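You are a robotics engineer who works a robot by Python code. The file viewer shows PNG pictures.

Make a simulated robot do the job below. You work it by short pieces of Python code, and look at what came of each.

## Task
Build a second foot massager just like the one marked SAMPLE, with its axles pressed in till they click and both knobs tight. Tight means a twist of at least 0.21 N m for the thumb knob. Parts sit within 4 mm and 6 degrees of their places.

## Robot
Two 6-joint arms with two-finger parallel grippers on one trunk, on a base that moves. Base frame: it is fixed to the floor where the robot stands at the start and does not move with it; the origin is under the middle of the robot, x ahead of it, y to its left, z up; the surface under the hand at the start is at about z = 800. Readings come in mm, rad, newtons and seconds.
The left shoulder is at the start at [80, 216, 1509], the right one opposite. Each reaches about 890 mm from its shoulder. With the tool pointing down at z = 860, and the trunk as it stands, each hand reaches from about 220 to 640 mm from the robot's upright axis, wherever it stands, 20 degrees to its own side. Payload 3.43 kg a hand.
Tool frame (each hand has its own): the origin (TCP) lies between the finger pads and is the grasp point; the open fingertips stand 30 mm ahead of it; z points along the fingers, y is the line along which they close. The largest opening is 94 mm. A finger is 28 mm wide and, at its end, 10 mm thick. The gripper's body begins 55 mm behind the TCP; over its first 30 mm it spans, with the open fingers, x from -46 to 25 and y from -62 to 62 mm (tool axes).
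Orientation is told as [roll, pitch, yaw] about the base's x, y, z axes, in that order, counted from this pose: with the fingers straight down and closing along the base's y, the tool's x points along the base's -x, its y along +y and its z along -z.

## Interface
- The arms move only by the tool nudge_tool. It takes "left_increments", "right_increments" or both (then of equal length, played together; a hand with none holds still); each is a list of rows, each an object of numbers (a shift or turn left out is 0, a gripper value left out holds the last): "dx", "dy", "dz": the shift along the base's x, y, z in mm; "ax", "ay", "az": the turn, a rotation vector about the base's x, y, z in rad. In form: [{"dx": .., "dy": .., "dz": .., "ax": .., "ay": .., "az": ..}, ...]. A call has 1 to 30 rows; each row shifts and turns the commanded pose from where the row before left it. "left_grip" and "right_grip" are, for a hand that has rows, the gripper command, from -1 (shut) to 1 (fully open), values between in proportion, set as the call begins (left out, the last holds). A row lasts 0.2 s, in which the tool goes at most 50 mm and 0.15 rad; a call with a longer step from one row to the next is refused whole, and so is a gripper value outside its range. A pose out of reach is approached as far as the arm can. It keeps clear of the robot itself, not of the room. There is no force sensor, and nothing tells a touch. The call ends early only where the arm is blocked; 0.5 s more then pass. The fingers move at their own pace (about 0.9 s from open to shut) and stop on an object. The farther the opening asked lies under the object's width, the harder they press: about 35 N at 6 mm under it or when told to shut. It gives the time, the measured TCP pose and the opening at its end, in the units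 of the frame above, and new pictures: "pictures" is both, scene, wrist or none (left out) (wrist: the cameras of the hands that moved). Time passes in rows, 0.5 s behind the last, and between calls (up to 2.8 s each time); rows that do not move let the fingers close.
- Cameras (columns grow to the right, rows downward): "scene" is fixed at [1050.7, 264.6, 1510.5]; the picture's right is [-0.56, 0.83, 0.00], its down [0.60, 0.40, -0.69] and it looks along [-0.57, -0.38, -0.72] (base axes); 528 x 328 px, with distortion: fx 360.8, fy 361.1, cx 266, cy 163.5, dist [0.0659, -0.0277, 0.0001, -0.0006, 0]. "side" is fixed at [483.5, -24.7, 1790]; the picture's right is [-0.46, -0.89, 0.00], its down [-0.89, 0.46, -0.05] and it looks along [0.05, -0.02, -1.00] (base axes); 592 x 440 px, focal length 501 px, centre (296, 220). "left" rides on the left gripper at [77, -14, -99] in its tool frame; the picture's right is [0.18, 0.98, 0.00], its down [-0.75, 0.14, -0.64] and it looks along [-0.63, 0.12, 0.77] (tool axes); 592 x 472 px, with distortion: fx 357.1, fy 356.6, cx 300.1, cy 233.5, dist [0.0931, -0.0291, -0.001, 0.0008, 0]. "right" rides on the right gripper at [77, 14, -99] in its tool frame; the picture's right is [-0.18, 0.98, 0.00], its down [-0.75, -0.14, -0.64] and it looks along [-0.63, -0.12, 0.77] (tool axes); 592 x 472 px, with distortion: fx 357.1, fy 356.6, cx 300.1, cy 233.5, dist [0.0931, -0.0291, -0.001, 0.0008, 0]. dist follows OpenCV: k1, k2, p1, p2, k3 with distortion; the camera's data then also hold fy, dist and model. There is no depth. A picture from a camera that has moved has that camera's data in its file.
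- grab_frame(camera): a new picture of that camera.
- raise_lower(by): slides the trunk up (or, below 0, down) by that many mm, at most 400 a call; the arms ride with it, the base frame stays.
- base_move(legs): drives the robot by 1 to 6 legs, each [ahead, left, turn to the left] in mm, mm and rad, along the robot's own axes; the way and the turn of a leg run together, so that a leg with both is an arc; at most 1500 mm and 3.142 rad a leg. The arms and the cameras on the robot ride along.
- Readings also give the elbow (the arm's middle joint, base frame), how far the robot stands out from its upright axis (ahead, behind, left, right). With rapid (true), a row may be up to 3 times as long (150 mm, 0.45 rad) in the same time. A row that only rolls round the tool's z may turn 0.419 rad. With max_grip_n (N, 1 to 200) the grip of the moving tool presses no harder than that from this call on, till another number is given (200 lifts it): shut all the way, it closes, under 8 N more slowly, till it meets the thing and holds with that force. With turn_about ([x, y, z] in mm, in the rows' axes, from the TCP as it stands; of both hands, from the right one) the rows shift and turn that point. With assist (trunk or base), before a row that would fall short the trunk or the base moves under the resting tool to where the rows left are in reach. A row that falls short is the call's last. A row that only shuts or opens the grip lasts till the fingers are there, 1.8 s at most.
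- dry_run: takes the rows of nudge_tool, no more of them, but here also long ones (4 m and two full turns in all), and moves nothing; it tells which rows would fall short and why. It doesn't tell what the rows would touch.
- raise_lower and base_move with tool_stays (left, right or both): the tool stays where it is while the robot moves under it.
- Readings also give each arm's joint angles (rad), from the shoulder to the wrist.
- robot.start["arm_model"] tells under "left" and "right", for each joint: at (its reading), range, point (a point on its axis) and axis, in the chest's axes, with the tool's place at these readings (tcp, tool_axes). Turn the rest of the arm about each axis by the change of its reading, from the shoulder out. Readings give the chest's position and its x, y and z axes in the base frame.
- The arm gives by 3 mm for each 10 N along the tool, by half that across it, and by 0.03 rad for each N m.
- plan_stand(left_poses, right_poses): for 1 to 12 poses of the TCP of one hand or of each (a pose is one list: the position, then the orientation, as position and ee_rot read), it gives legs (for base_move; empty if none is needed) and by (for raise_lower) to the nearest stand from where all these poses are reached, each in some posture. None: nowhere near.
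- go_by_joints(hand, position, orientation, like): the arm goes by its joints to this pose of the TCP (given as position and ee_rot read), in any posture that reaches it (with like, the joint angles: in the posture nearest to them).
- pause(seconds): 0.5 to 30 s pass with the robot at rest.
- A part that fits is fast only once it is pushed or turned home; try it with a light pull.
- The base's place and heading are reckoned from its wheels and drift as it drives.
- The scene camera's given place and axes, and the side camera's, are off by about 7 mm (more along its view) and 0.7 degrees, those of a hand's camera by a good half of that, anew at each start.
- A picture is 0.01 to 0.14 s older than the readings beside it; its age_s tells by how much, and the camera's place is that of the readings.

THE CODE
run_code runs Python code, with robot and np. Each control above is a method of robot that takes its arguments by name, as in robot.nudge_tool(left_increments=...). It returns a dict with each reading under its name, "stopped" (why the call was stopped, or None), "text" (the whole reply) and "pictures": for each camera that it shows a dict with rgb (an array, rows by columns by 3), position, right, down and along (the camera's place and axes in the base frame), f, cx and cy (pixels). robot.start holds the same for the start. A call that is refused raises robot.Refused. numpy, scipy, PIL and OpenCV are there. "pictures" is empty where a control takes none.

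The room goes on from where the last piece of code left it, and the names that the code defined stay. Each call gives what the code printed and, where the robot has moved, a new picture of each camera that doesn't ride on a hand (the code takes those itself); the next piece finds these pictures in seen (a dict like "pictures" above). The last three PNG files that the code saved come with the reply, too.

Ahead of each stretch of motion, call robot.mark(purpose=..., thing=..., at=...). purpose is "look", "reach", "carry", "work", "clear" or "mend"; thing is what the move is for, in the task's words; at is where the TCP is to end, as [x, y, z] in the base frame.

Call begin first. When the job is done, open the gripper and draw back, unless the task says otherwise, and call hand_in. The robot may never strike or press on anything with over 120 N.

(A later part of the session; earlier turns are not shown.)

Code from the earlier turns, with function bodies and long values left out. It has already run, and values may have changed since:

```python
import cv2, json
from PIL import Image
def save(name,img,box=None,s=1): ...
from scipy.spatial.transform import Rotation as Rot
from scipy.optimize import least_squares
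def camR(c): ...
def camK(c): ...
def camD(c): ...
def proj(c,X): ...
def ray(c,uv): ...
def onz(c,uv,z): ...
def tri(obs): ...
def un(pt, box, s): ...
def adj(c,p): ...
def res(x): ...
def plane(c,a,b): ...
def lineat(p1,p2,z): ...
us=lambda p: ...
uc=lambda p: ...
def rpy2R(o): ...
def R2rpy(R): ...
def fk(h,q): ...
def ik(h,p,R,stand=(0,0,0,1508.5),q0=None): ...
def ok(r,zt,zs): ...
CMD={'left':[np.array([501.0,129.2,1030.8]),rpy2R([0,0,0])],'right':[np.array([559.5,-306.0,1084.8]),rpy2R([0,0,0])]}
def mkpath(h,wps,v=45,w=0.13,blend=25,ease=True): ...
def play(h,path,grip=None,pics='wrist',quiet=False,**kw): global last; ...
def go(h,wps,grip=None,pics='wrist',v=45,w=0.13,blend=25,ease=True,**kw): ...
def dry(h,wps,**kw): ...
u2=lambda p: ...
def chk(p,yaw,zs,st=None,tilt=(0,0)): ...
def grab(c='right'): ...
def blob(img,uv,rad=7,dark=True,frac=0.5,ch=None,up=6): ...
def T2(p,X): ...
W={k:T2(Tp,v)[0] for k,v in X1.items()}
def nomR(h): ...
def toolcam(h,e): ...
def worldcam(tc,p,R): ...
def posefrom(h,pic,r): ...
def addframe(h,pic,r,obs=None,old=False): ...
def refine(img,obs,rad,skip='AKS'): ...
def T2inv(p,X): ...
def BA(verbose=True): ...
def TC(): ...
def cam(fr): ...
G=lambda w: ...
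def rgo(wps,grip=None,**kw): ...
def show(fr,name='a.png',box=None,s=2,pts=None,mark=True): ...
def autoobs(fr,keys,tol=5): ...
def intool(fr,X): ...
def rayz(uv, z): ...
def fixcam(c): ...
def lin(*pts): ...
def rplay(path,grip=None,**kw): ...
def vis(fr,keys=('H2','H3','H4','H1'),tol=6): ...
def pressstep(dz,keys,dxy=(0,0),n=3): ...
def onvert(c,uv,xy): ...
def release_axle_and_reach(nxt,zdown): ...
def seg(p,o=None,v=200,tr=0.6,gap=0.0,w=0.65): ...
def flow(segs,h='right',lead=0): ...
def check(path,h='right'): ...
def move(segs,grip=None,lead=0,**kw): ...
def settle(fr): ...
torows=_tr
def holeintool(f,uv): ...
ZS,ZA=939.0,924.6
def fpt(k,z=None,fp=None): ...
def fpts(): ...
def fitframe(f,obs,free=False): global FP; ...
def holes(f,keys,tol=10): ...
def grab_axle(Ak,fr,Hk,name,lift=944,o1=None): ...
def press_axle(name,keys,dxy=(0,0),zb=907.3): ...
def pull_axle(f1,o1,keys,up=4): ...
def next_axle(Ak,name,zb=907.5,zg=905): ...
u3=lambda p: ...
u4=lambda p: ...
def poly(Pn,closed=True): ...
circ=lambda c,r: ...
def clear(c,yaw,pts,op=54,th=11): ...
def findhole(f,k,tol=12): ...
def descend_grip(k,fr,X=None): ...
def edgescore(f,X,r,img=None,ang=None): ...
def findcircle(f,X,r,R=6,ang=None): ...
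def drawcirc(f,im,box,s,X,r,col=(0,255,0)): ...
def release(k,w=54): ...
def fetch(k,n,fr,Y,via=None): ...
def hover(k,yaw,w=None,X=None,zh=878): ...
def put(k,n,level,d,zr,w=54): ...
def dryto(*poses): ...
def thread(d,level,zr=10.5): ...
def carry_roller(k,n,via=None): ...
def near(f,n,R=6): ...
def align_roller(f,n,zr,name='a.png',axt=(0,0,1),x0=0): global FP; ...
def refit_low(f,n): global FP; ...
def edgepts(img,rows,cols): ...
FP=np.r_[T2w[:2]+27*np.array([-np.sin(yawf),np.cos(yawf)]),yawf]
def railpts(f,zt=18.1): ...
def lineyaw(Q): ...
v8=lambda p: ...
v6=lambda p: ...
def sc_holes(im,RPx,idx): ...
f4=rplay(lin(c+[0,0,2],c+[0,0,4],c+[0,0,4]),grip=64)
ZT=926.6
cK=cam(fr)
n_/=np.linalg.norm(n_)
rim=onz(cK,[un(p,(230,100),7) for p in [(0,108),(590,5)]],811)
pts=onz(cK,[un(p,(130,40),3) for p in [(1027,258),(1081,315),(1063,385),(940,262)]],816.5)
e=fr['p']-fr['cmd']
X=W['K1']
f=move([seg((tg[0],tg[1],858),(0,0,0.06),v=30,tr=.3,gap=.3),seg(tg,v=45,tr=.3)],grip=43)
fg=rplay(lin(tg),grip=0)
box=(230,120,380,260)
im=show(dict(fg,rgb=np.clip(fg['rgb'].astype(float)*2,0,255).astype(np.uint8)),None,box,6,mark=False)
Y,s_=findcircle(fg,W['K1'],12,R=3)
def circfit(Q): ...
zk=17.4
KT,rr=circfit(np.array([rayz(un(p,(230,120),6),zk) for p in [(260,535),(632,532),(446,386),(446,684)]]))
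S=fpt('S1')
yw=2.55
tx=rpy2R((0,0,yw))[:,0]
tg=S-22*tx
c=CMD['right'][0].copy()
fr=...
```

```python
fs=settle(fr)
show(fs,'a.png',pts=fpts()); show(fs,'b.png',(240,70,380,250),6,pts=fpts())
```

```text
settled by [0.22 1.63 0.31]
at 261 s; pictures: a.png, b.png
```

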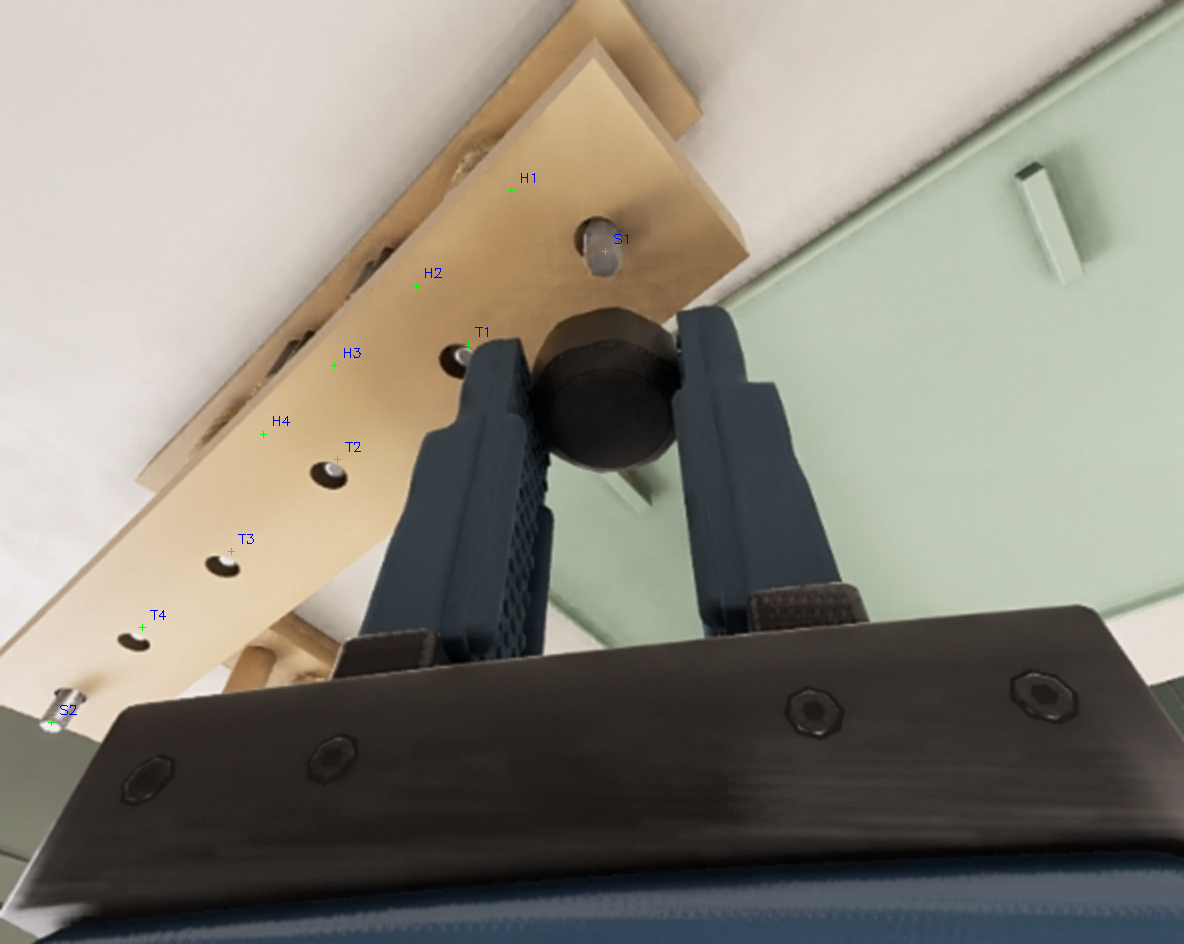

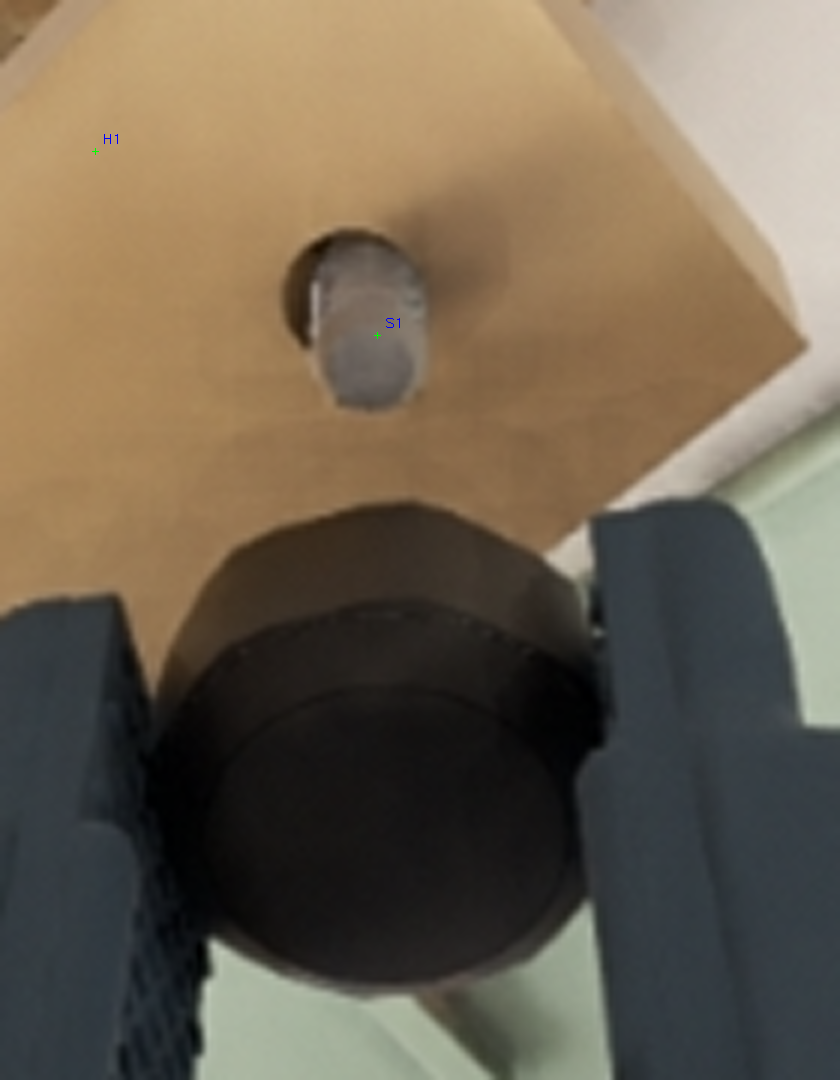

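```python
fitframe(fs,{'S1':un((369,367),(240,70),6),'T2':u2((333,469)),'S2':u2((51,726)),'T3':u2((227,560))})
Sw=onz(cam(fs),un((369,367),(240,70),6),ZS)[0]; Kw=fs['p']+fs['R']@[KT[0],KT[1],zk+16]; d=Sw-Kw; print(Sw,fpt('S1'),d)
fsS1=fs
c=CMD['right'][0]+[d[0],d[1],0]
f1=move([seg(c,v=45,tr=.4,gap=.8),seg(c+[0,0,d[2]+2],v=20,tr=.3)])
def rail_obs(f):
    o={}
    for k in ('H2','H3','H4'):
        X=fpt(k,ZT); cc=cam(f); dep=(X-cc['position'])@cc['along']
        if dep<30: continue
        u=proj(cc,X)[0]
        if 15<u[0]<575 and 15<u[1]<330: o[k]=u
    return o
show(f1,'a.png',pts=fpts()); print(f1['p'],f1['p']+f1['R']@[KT[0],KT[1],zk+16]-Sw)
```

```text
frame [785.09   0.54 -41.5 ] dz -1.21 res [-0.7  0.4  0.8 -0.9 -0.7  1.1  0.8 -0.9]
[ 779.8  -125.69  939.  ] [ 779.87 -125.36  939.  ] [ 17.17 -15.21  -6.02]
t 262.9 n 7 cmd [ 778.51 -130.2   977.98] err [ 1.69  0.5  -2.18] roterr mrad [-2.51 -1.92 -6.  ] w 29.8 chest z 1384.4 
[ 780.14 -128.93  975.26] [-0.14 -2.68  2.86]
at 263 s; pictures: scene, side, a.png
```

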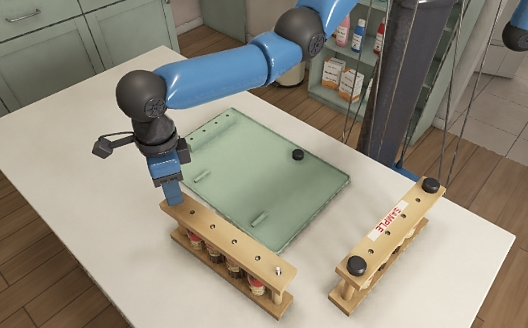

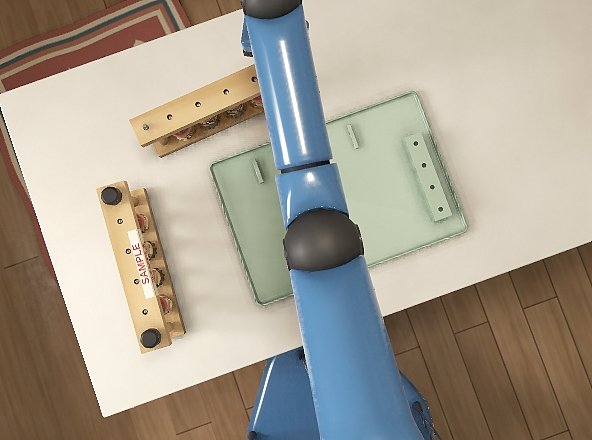

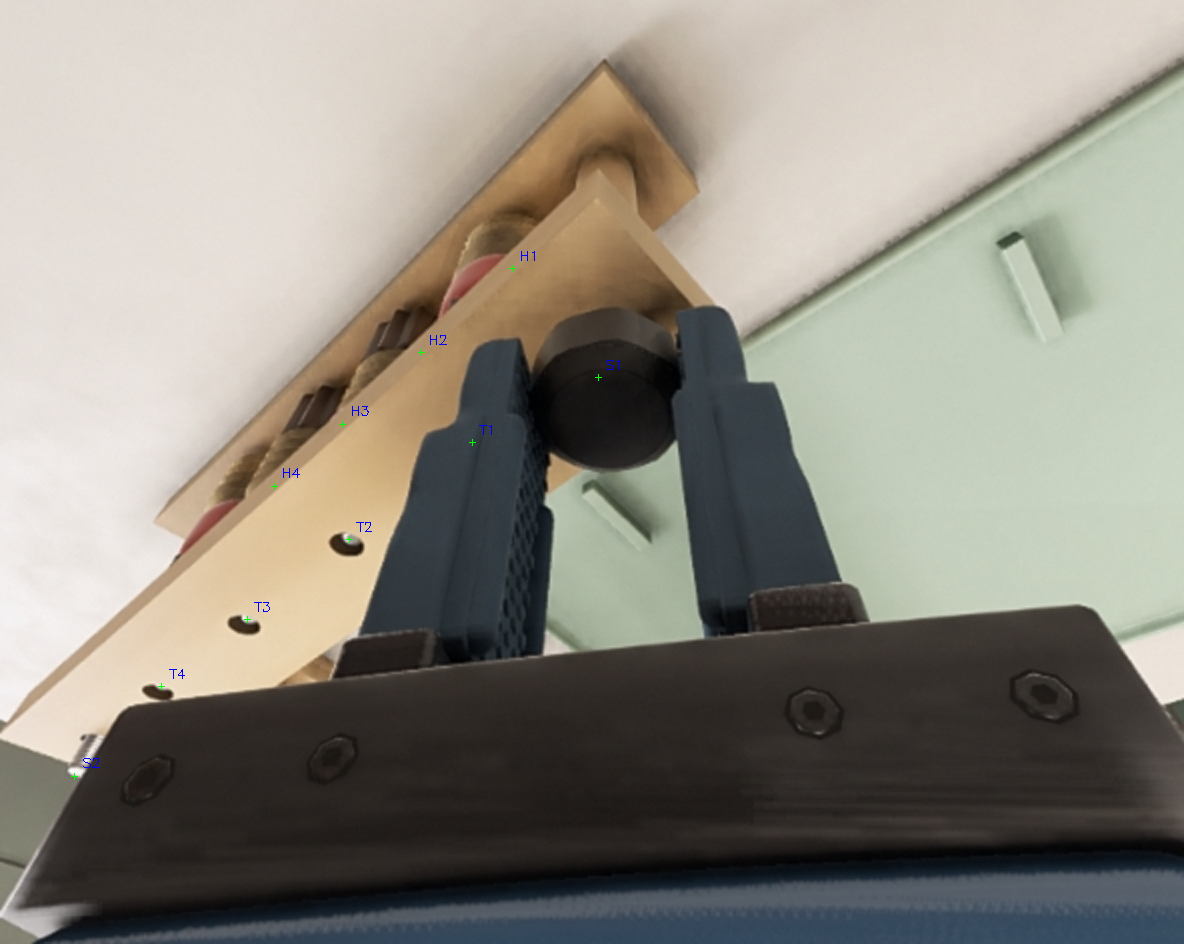

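```python
def corner(f,uv):
    g=cv2.cvtColor(f['rgb'],cv2.COLOR_RGB2GRAY).astype(np.float32); p=np.array([[uv]],np.float32)
    return cv2.cornerSubPix(g,p,(4,4),(-1,-1),(3,40,0.01))[0,0]
def lm(f,ref):
    """hand offset implied by the rail holes relative to the reference picture"""
    out=[]
    for k in ('H2','H3'):
        a=[]
        for g in (ref,f):
            cc=cam(g); u=proj(cc,fpt(k,ZT))[0]; b=blob(g['rgb'],u,13,frac=.6); a.append(onz(cc,b[0],ZT)[0])
        out.append(a[1]-a[0])
    return np.array(out)[:,:2]
print(onz(cam(fsS1),u2((595,57)),ZT)[0],onz(cam(f1),u2((597,198)),ZT)[0],lm(f1,fsS1))
c=CMD['right'][0]+[0.1,2.4,-1.0]
f1=move([seg(c,v=10,tr=.3)])
print(f1['p']+f1['R']@[KT[0],KT[1],zk+16]-Sw,lm(f1,fsS1))
show(f1,'a.png',(240,20,380,250),4,pts=fpts())
```

```text
[ 804.01 -147.45  926.6 ] [ 804.15 -149.16  926.6 ] [[-0.   -1.78]
 [ 0.06 -1.92]]
t 263.8 n 3 cmd [ 778.61 -127.8   976.98] err [ 1.19  0.9  -2.08] roterr mrad [ 0.27 -1.39 -7.  ] w 29.8 chest z 1384.4 
[-0.41  0.01  2.37] [[-0.54 -0.87]
 [-0.46 -0.35]]
at 264 s; pictures: scene, side, a.png
```

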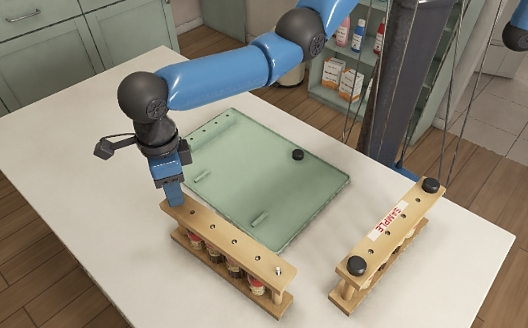

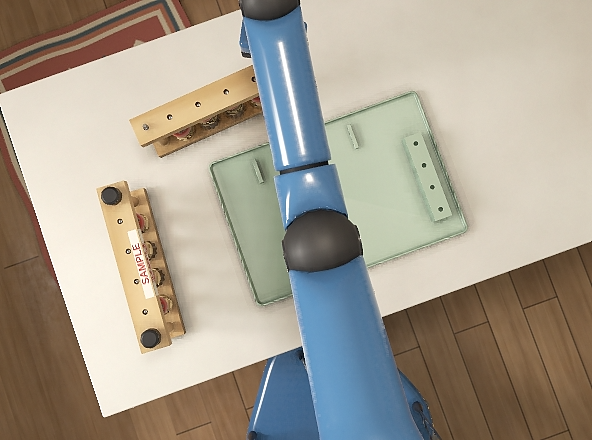

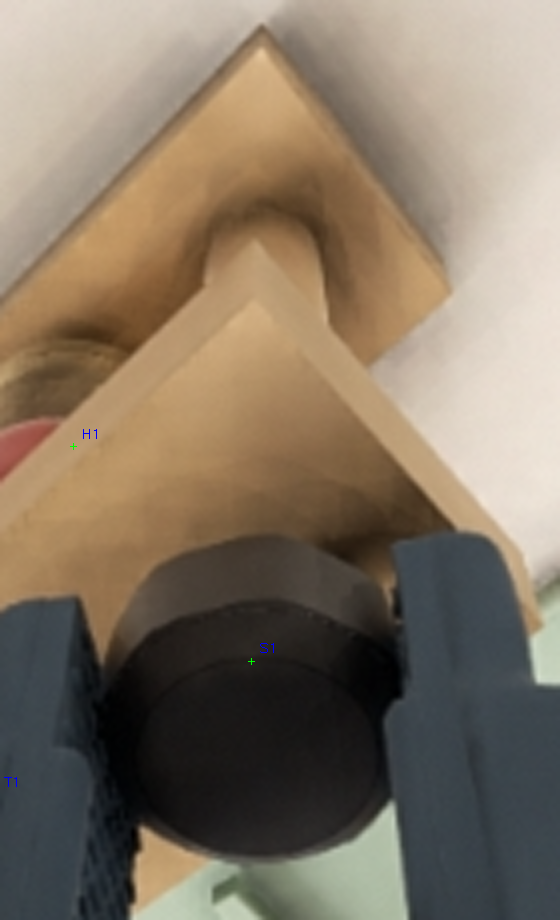

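```python
robot.mark(purpose='work',thing='first knob: start it on the stud and screw it down',at=[Sw[0],Sw[1],960])
c=CMD['right'][0]+[0,-0.5,-9]
f2=move([seg(c,v=14,tr=.2)])
print(f2['p'],f2['p']-f2['cmd'],last['chest axes'][2],'knob bottom',(f2['p']+f2['R']@[KT[0],KT[1],zk+16]),lm(f2,fsS1))
show(f2,'a.png',(240,20,380,250),4,mark=False)
```

```text
t 264.9 n 4 cmd [ 778.61 -128.3   967.98] err [ 0.69  1.1  -2.98] roterr mrad [-2.49  1.67 -1.  ] w 29.8 chest z 1384.4 
[ 779.18 -127.12  965.89] [ 0.57  1.19 -2.1 ] [0.0, -0.0002, 1.0] knob bottom [ 778.6  -126.57  932.49] [[-1.12 -0.27]
 [-1.23  0.08]]
at 265 s; pictures: scene, side, a.png
```

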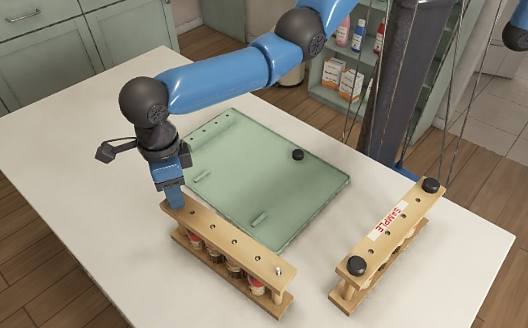

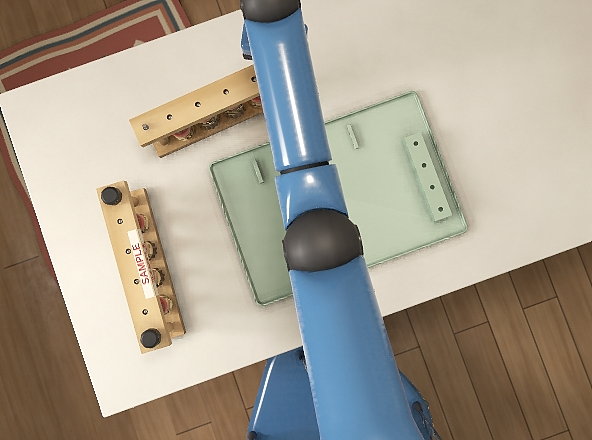

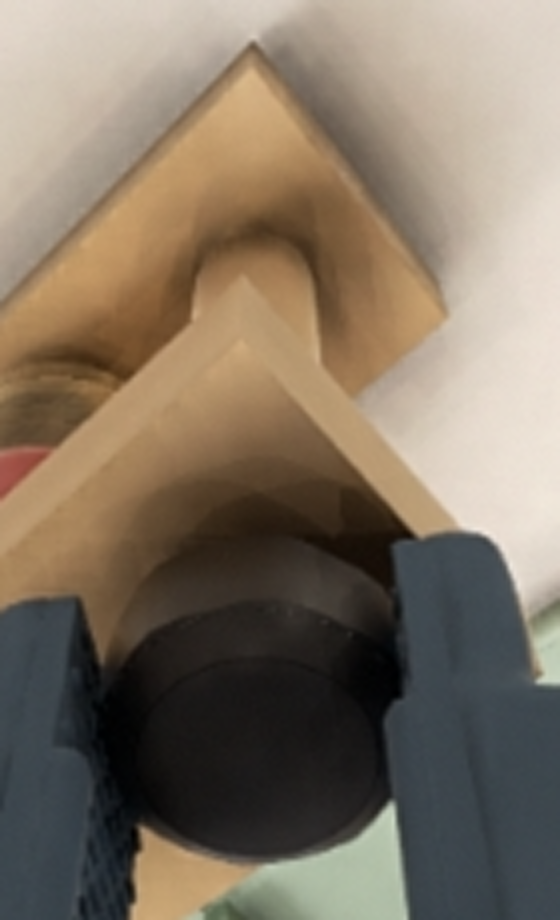

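```python
c=CMD['right'][0]+[0,0,-5]
f3=move([seg(c,v=12,tr=.2)])
print(f3['p'],f3['p']-f3['cmd'],last['chest axes'][2],'knob bottom',(f3['p']+f3['R']@[KT[0],KT[1],zk+16]),lm(f3,fsS1))
save('a.png',np.concatenate([f_['rgb'][20:250,240:380] for f_ in (f2,f3)],1),None,4)
```

```text
t 265.7 n 3 cmd [ 778.61 -128.3   962.98] err [0.49 1.1  2.02] roterr mrad [-3.61  0.01  1.  ] w 29.8 chest z 1384.5 
[ 778.97 -127.15  965.87] [0.37 1.15 2.88] [-0.001, 0.0002, 1.0] knob bottom [ 778.46 -126.62  932.46] [[-1.11 -0.38]
 [-1.09 -0.21]]
at 266 s; pictures: scene, side, a.png
```

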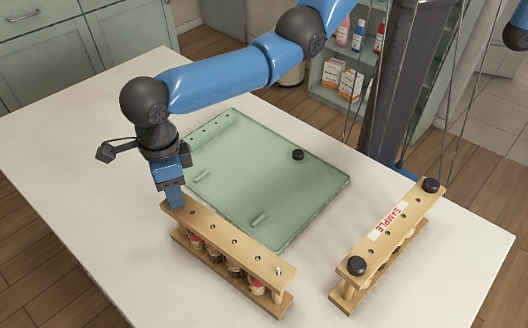

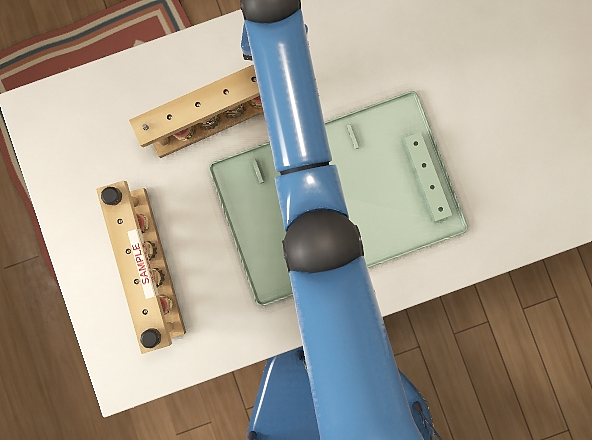

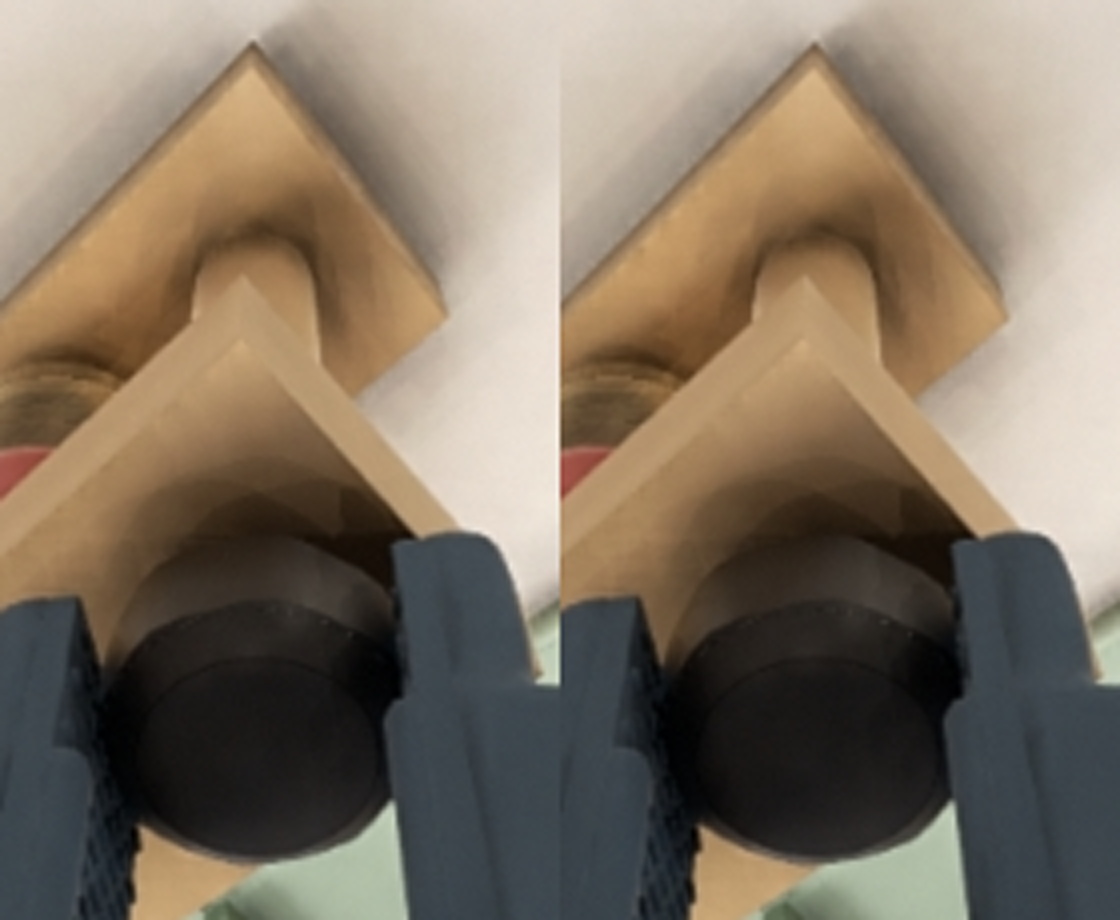

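```python
def roll(a,step=0.36,grip=None,hold=0,**kw):
    n=int(np.ceil(abs(a)/step)); wt=np.ones(n+(2 if n>2 else 0))
    if n>2: wt[0]=wt[-1]=.5
    ang=np.cumsum(wt)/wt.sum()*a; p,R=CMD['right']
    path=[(p.copy(),R)]*hold+[(p.copy(),Rot.from_rotvec([0,0,t]).as_matrix()@R) for t in ang]
    txt=robot.dry_run(right_increments=torows('right',path))['text']; assert txt.startswith('every'),txt
    return rplay(path,grip,**kw)
def status(f):
    e=Rot.from_matrix(f['R0']@CMD['right'][1].T).as_rotvec()*1000
    print('   p',f['p0'],'p-cmd',f['p0']-f['cmd'],'rot err',e,'yaw',R2rpy(f['R0'])[2].round(3),'j7',f['q'][6],'w',f['w'],'chest',last['chest axes'][2])
f4=roll(-3.0); status(f4)
show(f4,'a.png',pts=fpts())
```

```text
t 268.3 n 11 cmd [ 778.61 -128.3   962.98] err [0.89 1.2  1.42] roterr mrad [ 1.8  -0.87 -1.  ] w 29.8 chest z 1384.4 
   p [ 779.15 -126.87  964.31] p-cmd [0.54 1.43 1.32] rot err [ 0.79 -0.75 -0.35] yaw -0.45 j7 0.192 w 29.8 chest [-0.0007, -0.0002, 1.0]
at 268 s; pictures: scene, side, a.png
```

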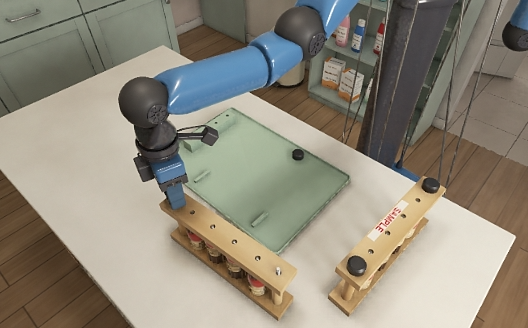

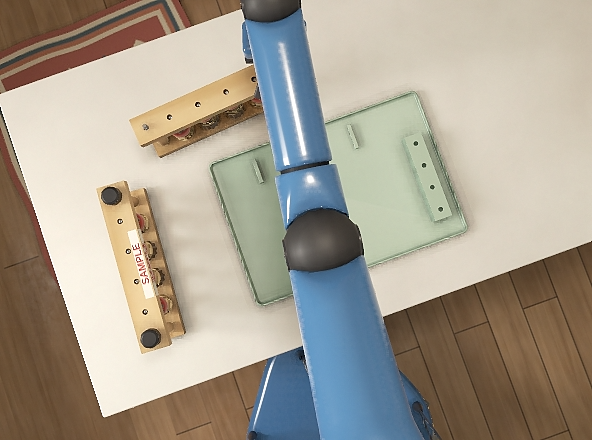

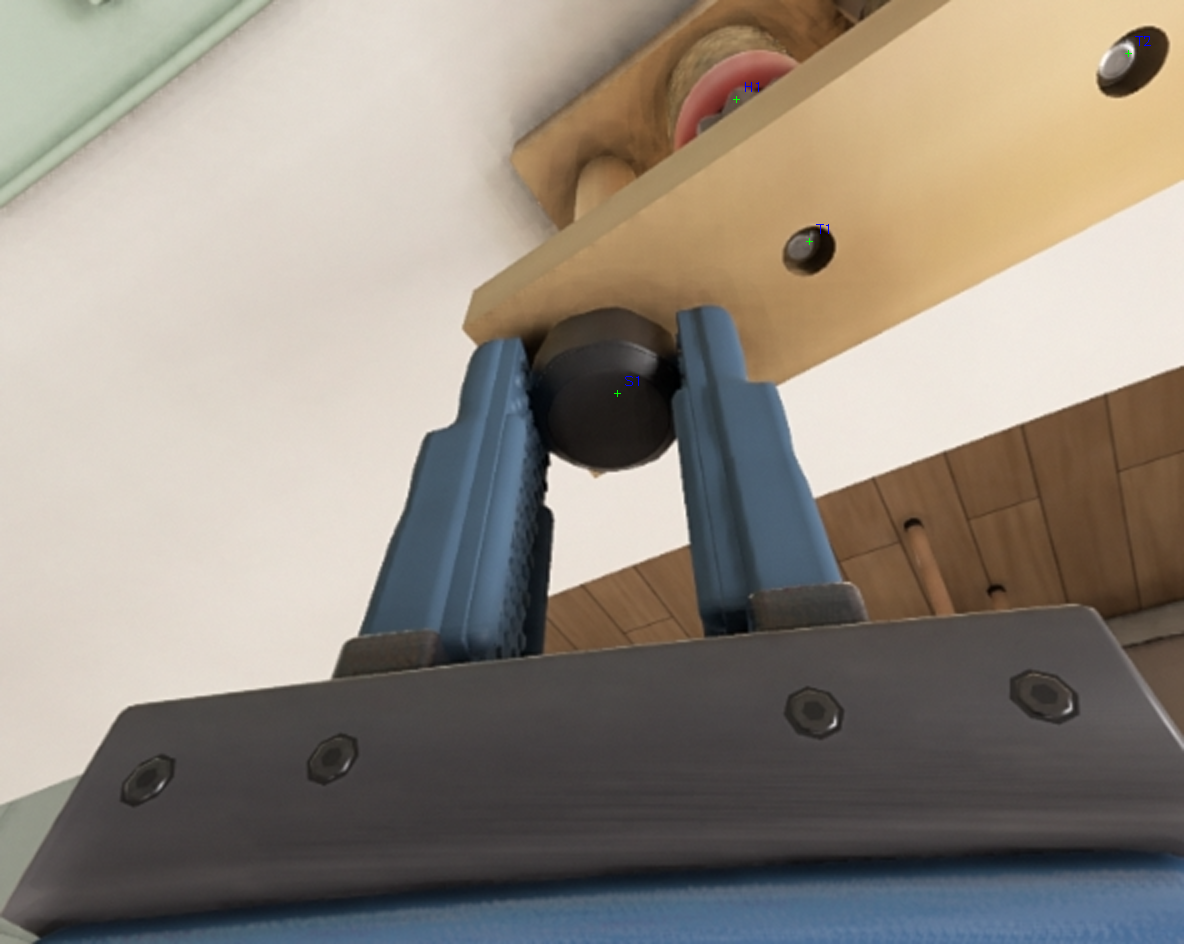

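```python
f5=roll(-2.65); status(f5)
show(f5,'a.png',pts=fpts())
```

```text
t 270.7 n 10 cmd [ 778.61 -128.3   962.98] err [ 0.79 -0.1   0.02] roterr mrad [-5.08  1.78  4.  ] w 29.8 chest z 1384.3 
   p [ 779.3  -128.01  963.52] p-cmd [0.7  0.29 0.53] rot err [-5.21  2.44  3.83] yaw -3.096 j7 2.838 w 29.8 chest [-0.0006, 0.0001, 1.0]
at 271 s; pictures: scene, side, a.png
```

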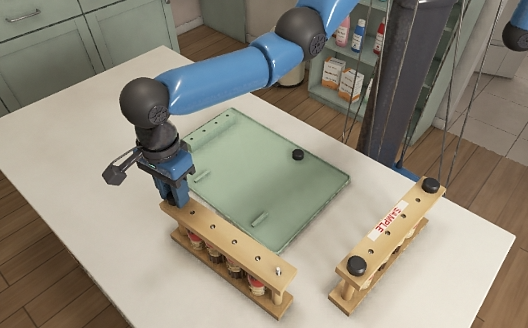

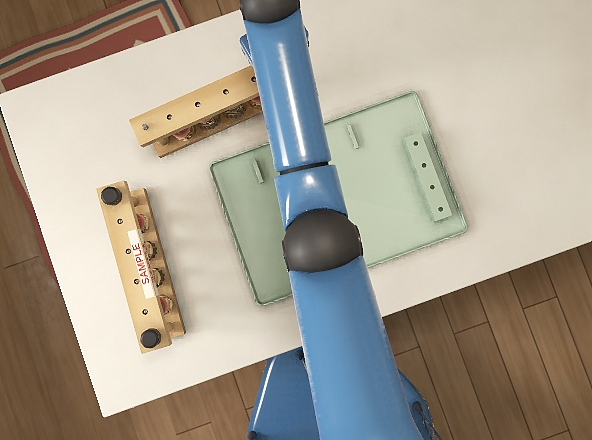

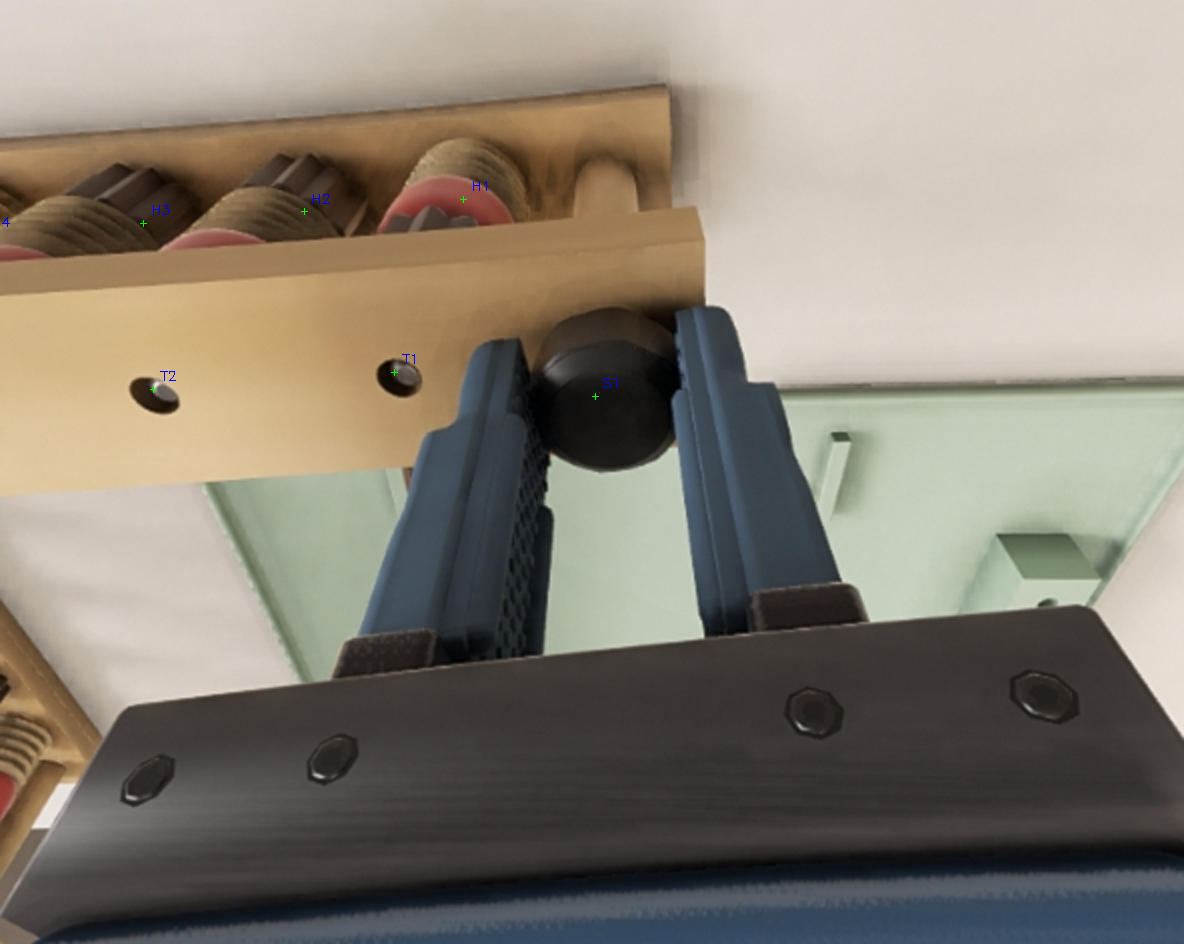

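```python
def railfit(f,keys,extra=None,verbose=True):
    """rail pose (x,y,yaw,z) from its holes, the hand's pose taken as read"""
    cc=worldcam(TC(),f['p0'],f['R0']); obs={}
    for k in keys:
        X=fpt(k,ZT); dep=(X-cc['position'])@cc['along']; 
        Y,s_=findcircle(dict(f,p=f['p0'],R=f['R0']),X,4.8,R=4); obs[k]=proj(cc,Y)[0]
    def fn(x): return (proj(cc,[fpt(k,x[3],x[:3]) for k in keys])-[obs[k] for k in keys]).ravel()
    s=least_squares(fn,np.r_[FP,ZT],x_scale=[1,1,.01,1]); 
    if verbose: print('rail',s.x*[1,1,1000,1],'tcp above rail',(f['p0'][2]-s.x[3]).round(2),'res',s.fun.round(1))
    return s.x
railfit(f3,['H2','H3','H4']); railfit(f4,['H1','H2']); railfit(f5,['H1','H2'])
for f_ in (f3,f5):
    cc=worldcam(TC(),f_['p0'],f_['R0'])
print(onvert(cam(f5),u2((697,208)),onz(cam(f5),u2((704,240)),ZT)[0]))
```

```text
rail [784.01   2.24 -43.96 925.41] tcp above rail 40.45 res [-0.1  0.2  0.2 -0.6 -0.1  0.3]
rail [785.23  -0.36 -38.83 926.21] tcp above rail 38.09 res [-0. -0. -0. -0.]
rail [785.24  -1.41 -41.5  926.6 ] tcp above rail 36.92 res [0. 0. 0. 0.]
[ 804.05 -150.03  910.55]
at 271 s; pictures: none, as the robot has not moved
```

```python
def rollpath(p,R,a,step=0.4):
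    n=int(np.ceil(abs(a)/step)); wt=np.ones(n+(1 if n>2 else 0))
    if n>2: wt[0]=wt[-1]=.5
    return [(p.copy(),Rot.from_rotvec([0,0,t]).as_matrix()@R) for t in np.cumsum(wt)/wt.sum()*a]
def okplay(path,grip=None,**kw):
    txt=robot.dry_run(right_increments=torows('right',path))['text']; assert txt.startswith('every'),txt
    return rplay(path,grip,**kw)
def rewind(a,dz):
    p,R=CMD['right']; q=p+[0,0,dz]
    return okplay([(q,R)]*3+rollpath(q,R,a),grip=44)
def stroke(a,dz,dxy=(0,0),**kw):
    p,R=CMD['right']; p=p+[dxy[0],dxy[1],0]; q=p+[0,0,-dz]
    return okplay([(p,R)]*4+[(q,R)]+rollpath(q,R,-a,0.36),grip=0,**kw)
f6=rewind(7*np.pi/4,2.0); status(f6)
box=(230,120,380,260); show(dict(f6,rgb=np.clip(f6['rgb'].astype(float)*2,0,255).astype(np.uint8)),'a.png',box,6,mark=False)
railfit(f6,['H2','H3'])
```

```text
t 274.8 n 18 cmd [ 778.61 -128.3   964.98] err [-0.21  0.2  -3.48] roterr mrad [1.35 1.47 3.21] w 44.1 chest z 1383.0 
   p [ 778.79 -127.64  961.77] p-cmd [ 0.19  0.67 -3.22] rot err [0.37 0.29 3.15] yaw 2.401 j7 -2.662 w 44.1 chest [0.0002, 0.0, 1.0]
rail [784.47   6.27 -55.04 920.55] tcp above rail 41.22 res [ 0. -0.  0.  0.]
at 275 s; pictures: scene, side, a.png
```

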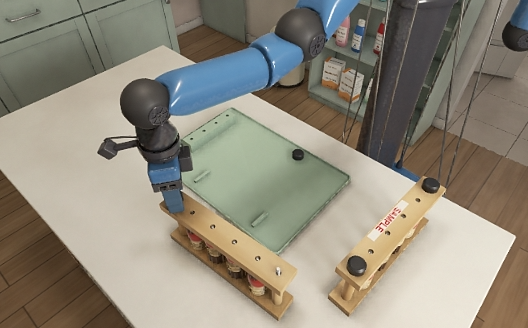

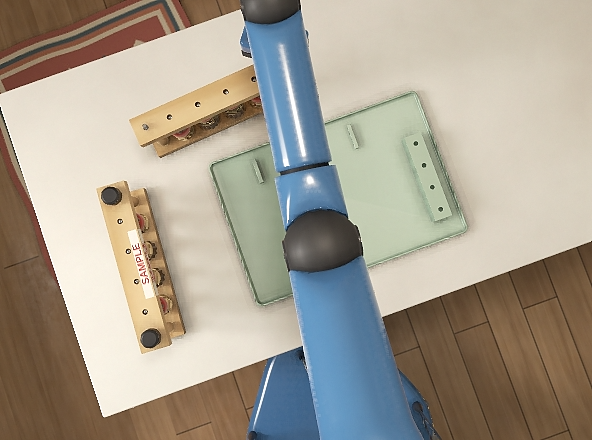

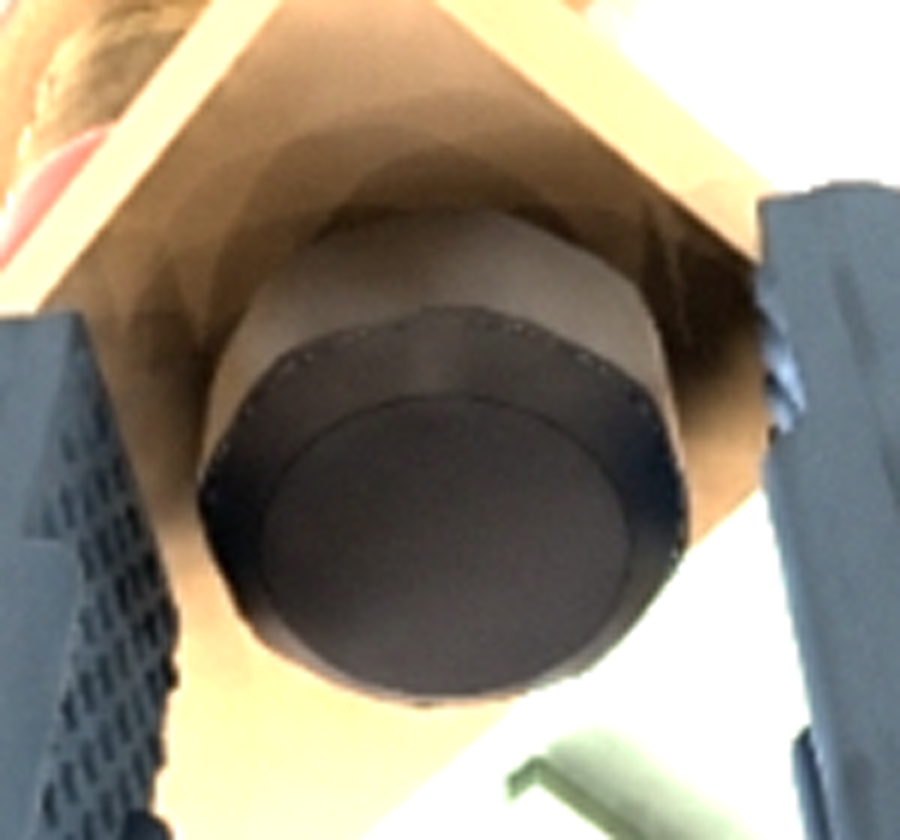

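```python
f7=stroke(4.7,3.5); status(f7)
railfit(f7,['H1','H2'])
show(f7,'a.png',pts=fpts())
```

```text
t 279.6 n 20 cmd [ 778.61 -128.3   961.48] err [ 1.19 -0.9  -0.38] roterr mrad [-4.31  1.18  0.22] w 30.6 chest z 1384.7 
   p [ 779.68 -128.58  961.78] p-cmd [ 1.08 -0.28  0.29] rot err [-3.25  1.59  1.47] yaw -2.301 j7 2.042 w 30.6 chest [-0.0005, -0.0002, 1.0]
rail [785.75  -1.3  -44.52 925.88] tcp above rail 35.9 res [0. 0. 0. 0.]
at 280 s; pictures: scene, side, a.png
```

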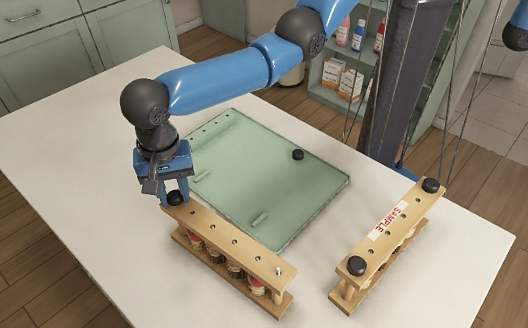

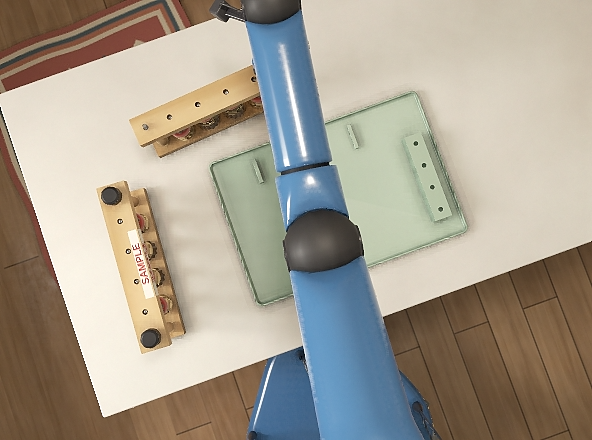

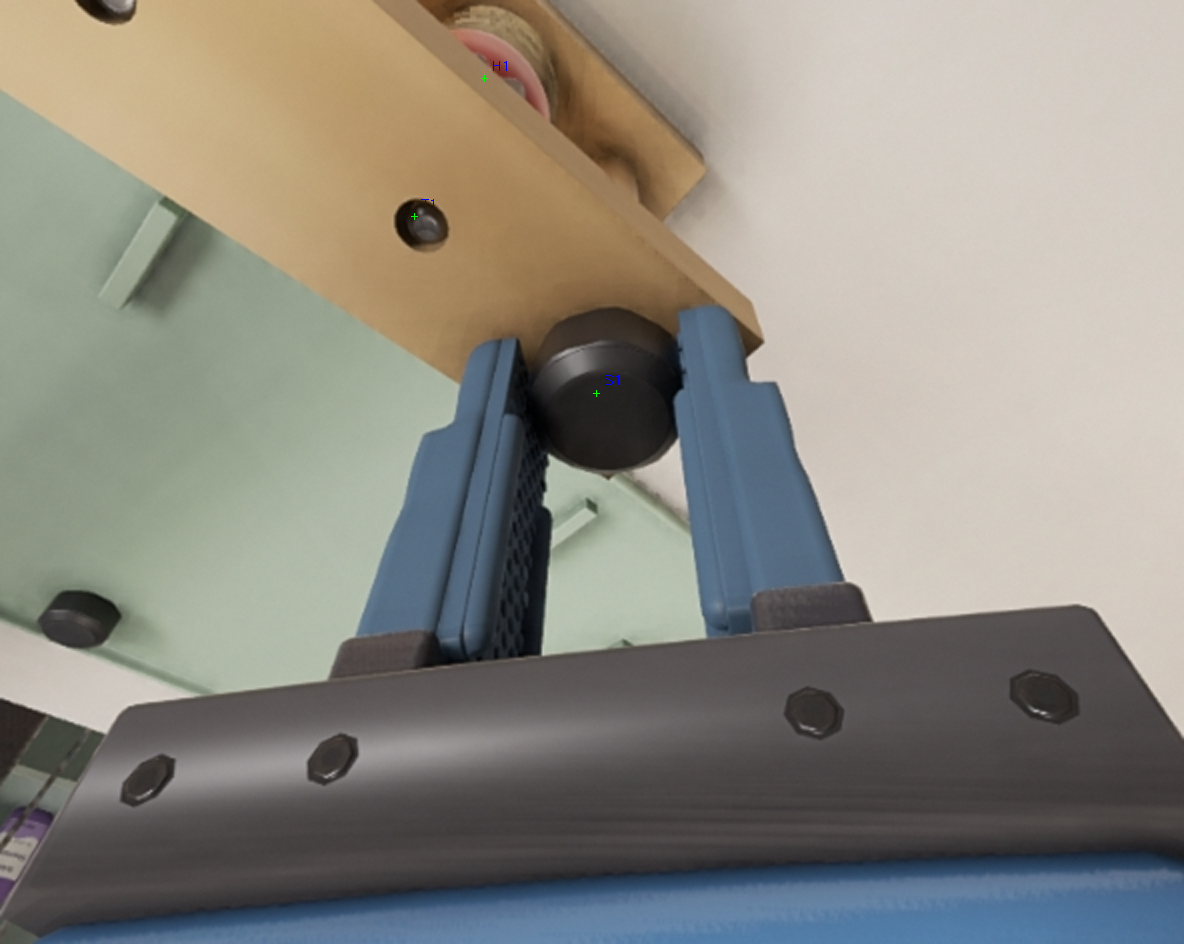

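```python
f8=roll(-0.8); status(f8)
f9=rewind(7*np.pi/4,1.7); status(f9)
f10=stroke(0.7,3.0); status(f10)
save('a.png',np.concatenate([np.clip(f_['rgb'][110:260,230:380].astype(float)*1.8,0,255).astype(np.uint8) for f_ in (f8,f9,f10)],1),None,3)
show(f10,'b.png',pts=fpts())
```

```text
t 281.1 n 5 cmd [ 778.61 -128.3   961.48] err [ 0.39 -0.3  -0.58] roterr mrad [-1.23  5.96 -0.78] w 30.6 chest z 1384.3 
   p [ 779.55 -127.85  961.25] p-cmd [ 0.94  0.45 -0.23] rot err [-0.65  5.35 -1.32] yaw -3.104 j7 2.845 w 30.6 chest [-0.0011, -0.0001, 1.0]
t 285.0 n 18 cmd [ 778.61 -128.3   963.18] err [ 2.59  0.9  -2.88] roterr mrad [-0.22  5.65 -0.57] w 43.7 chest z 1384.1 
   p [ 780.88 -127.48  960.37] p-cmd [ 2.28  0.82 -2.82] rot err [-0.27  5.25 -0.53] yaw 2.395 j7 -2.651 w 43.7 chest [0.0001, 0.0001, 1.0]
t 287.2 n 7 cmd [ 778.61 -128.3   960.18] err [1.59 1.3  0.02] roterr mrad [0.74 2.11 1.43] w 30.1 chest z 1384.0 
   p [ 779.7  -127.12  960.65] p-cmd [1.09 1.19 0.47] rot err [0.12 1.87 2.95] yaw 1.699 j7 -1.958 w 30.1 chest [-0.0007, -0.0001, 1.0]
at 287 s; pictures: scene, side, a.png, b.png
```

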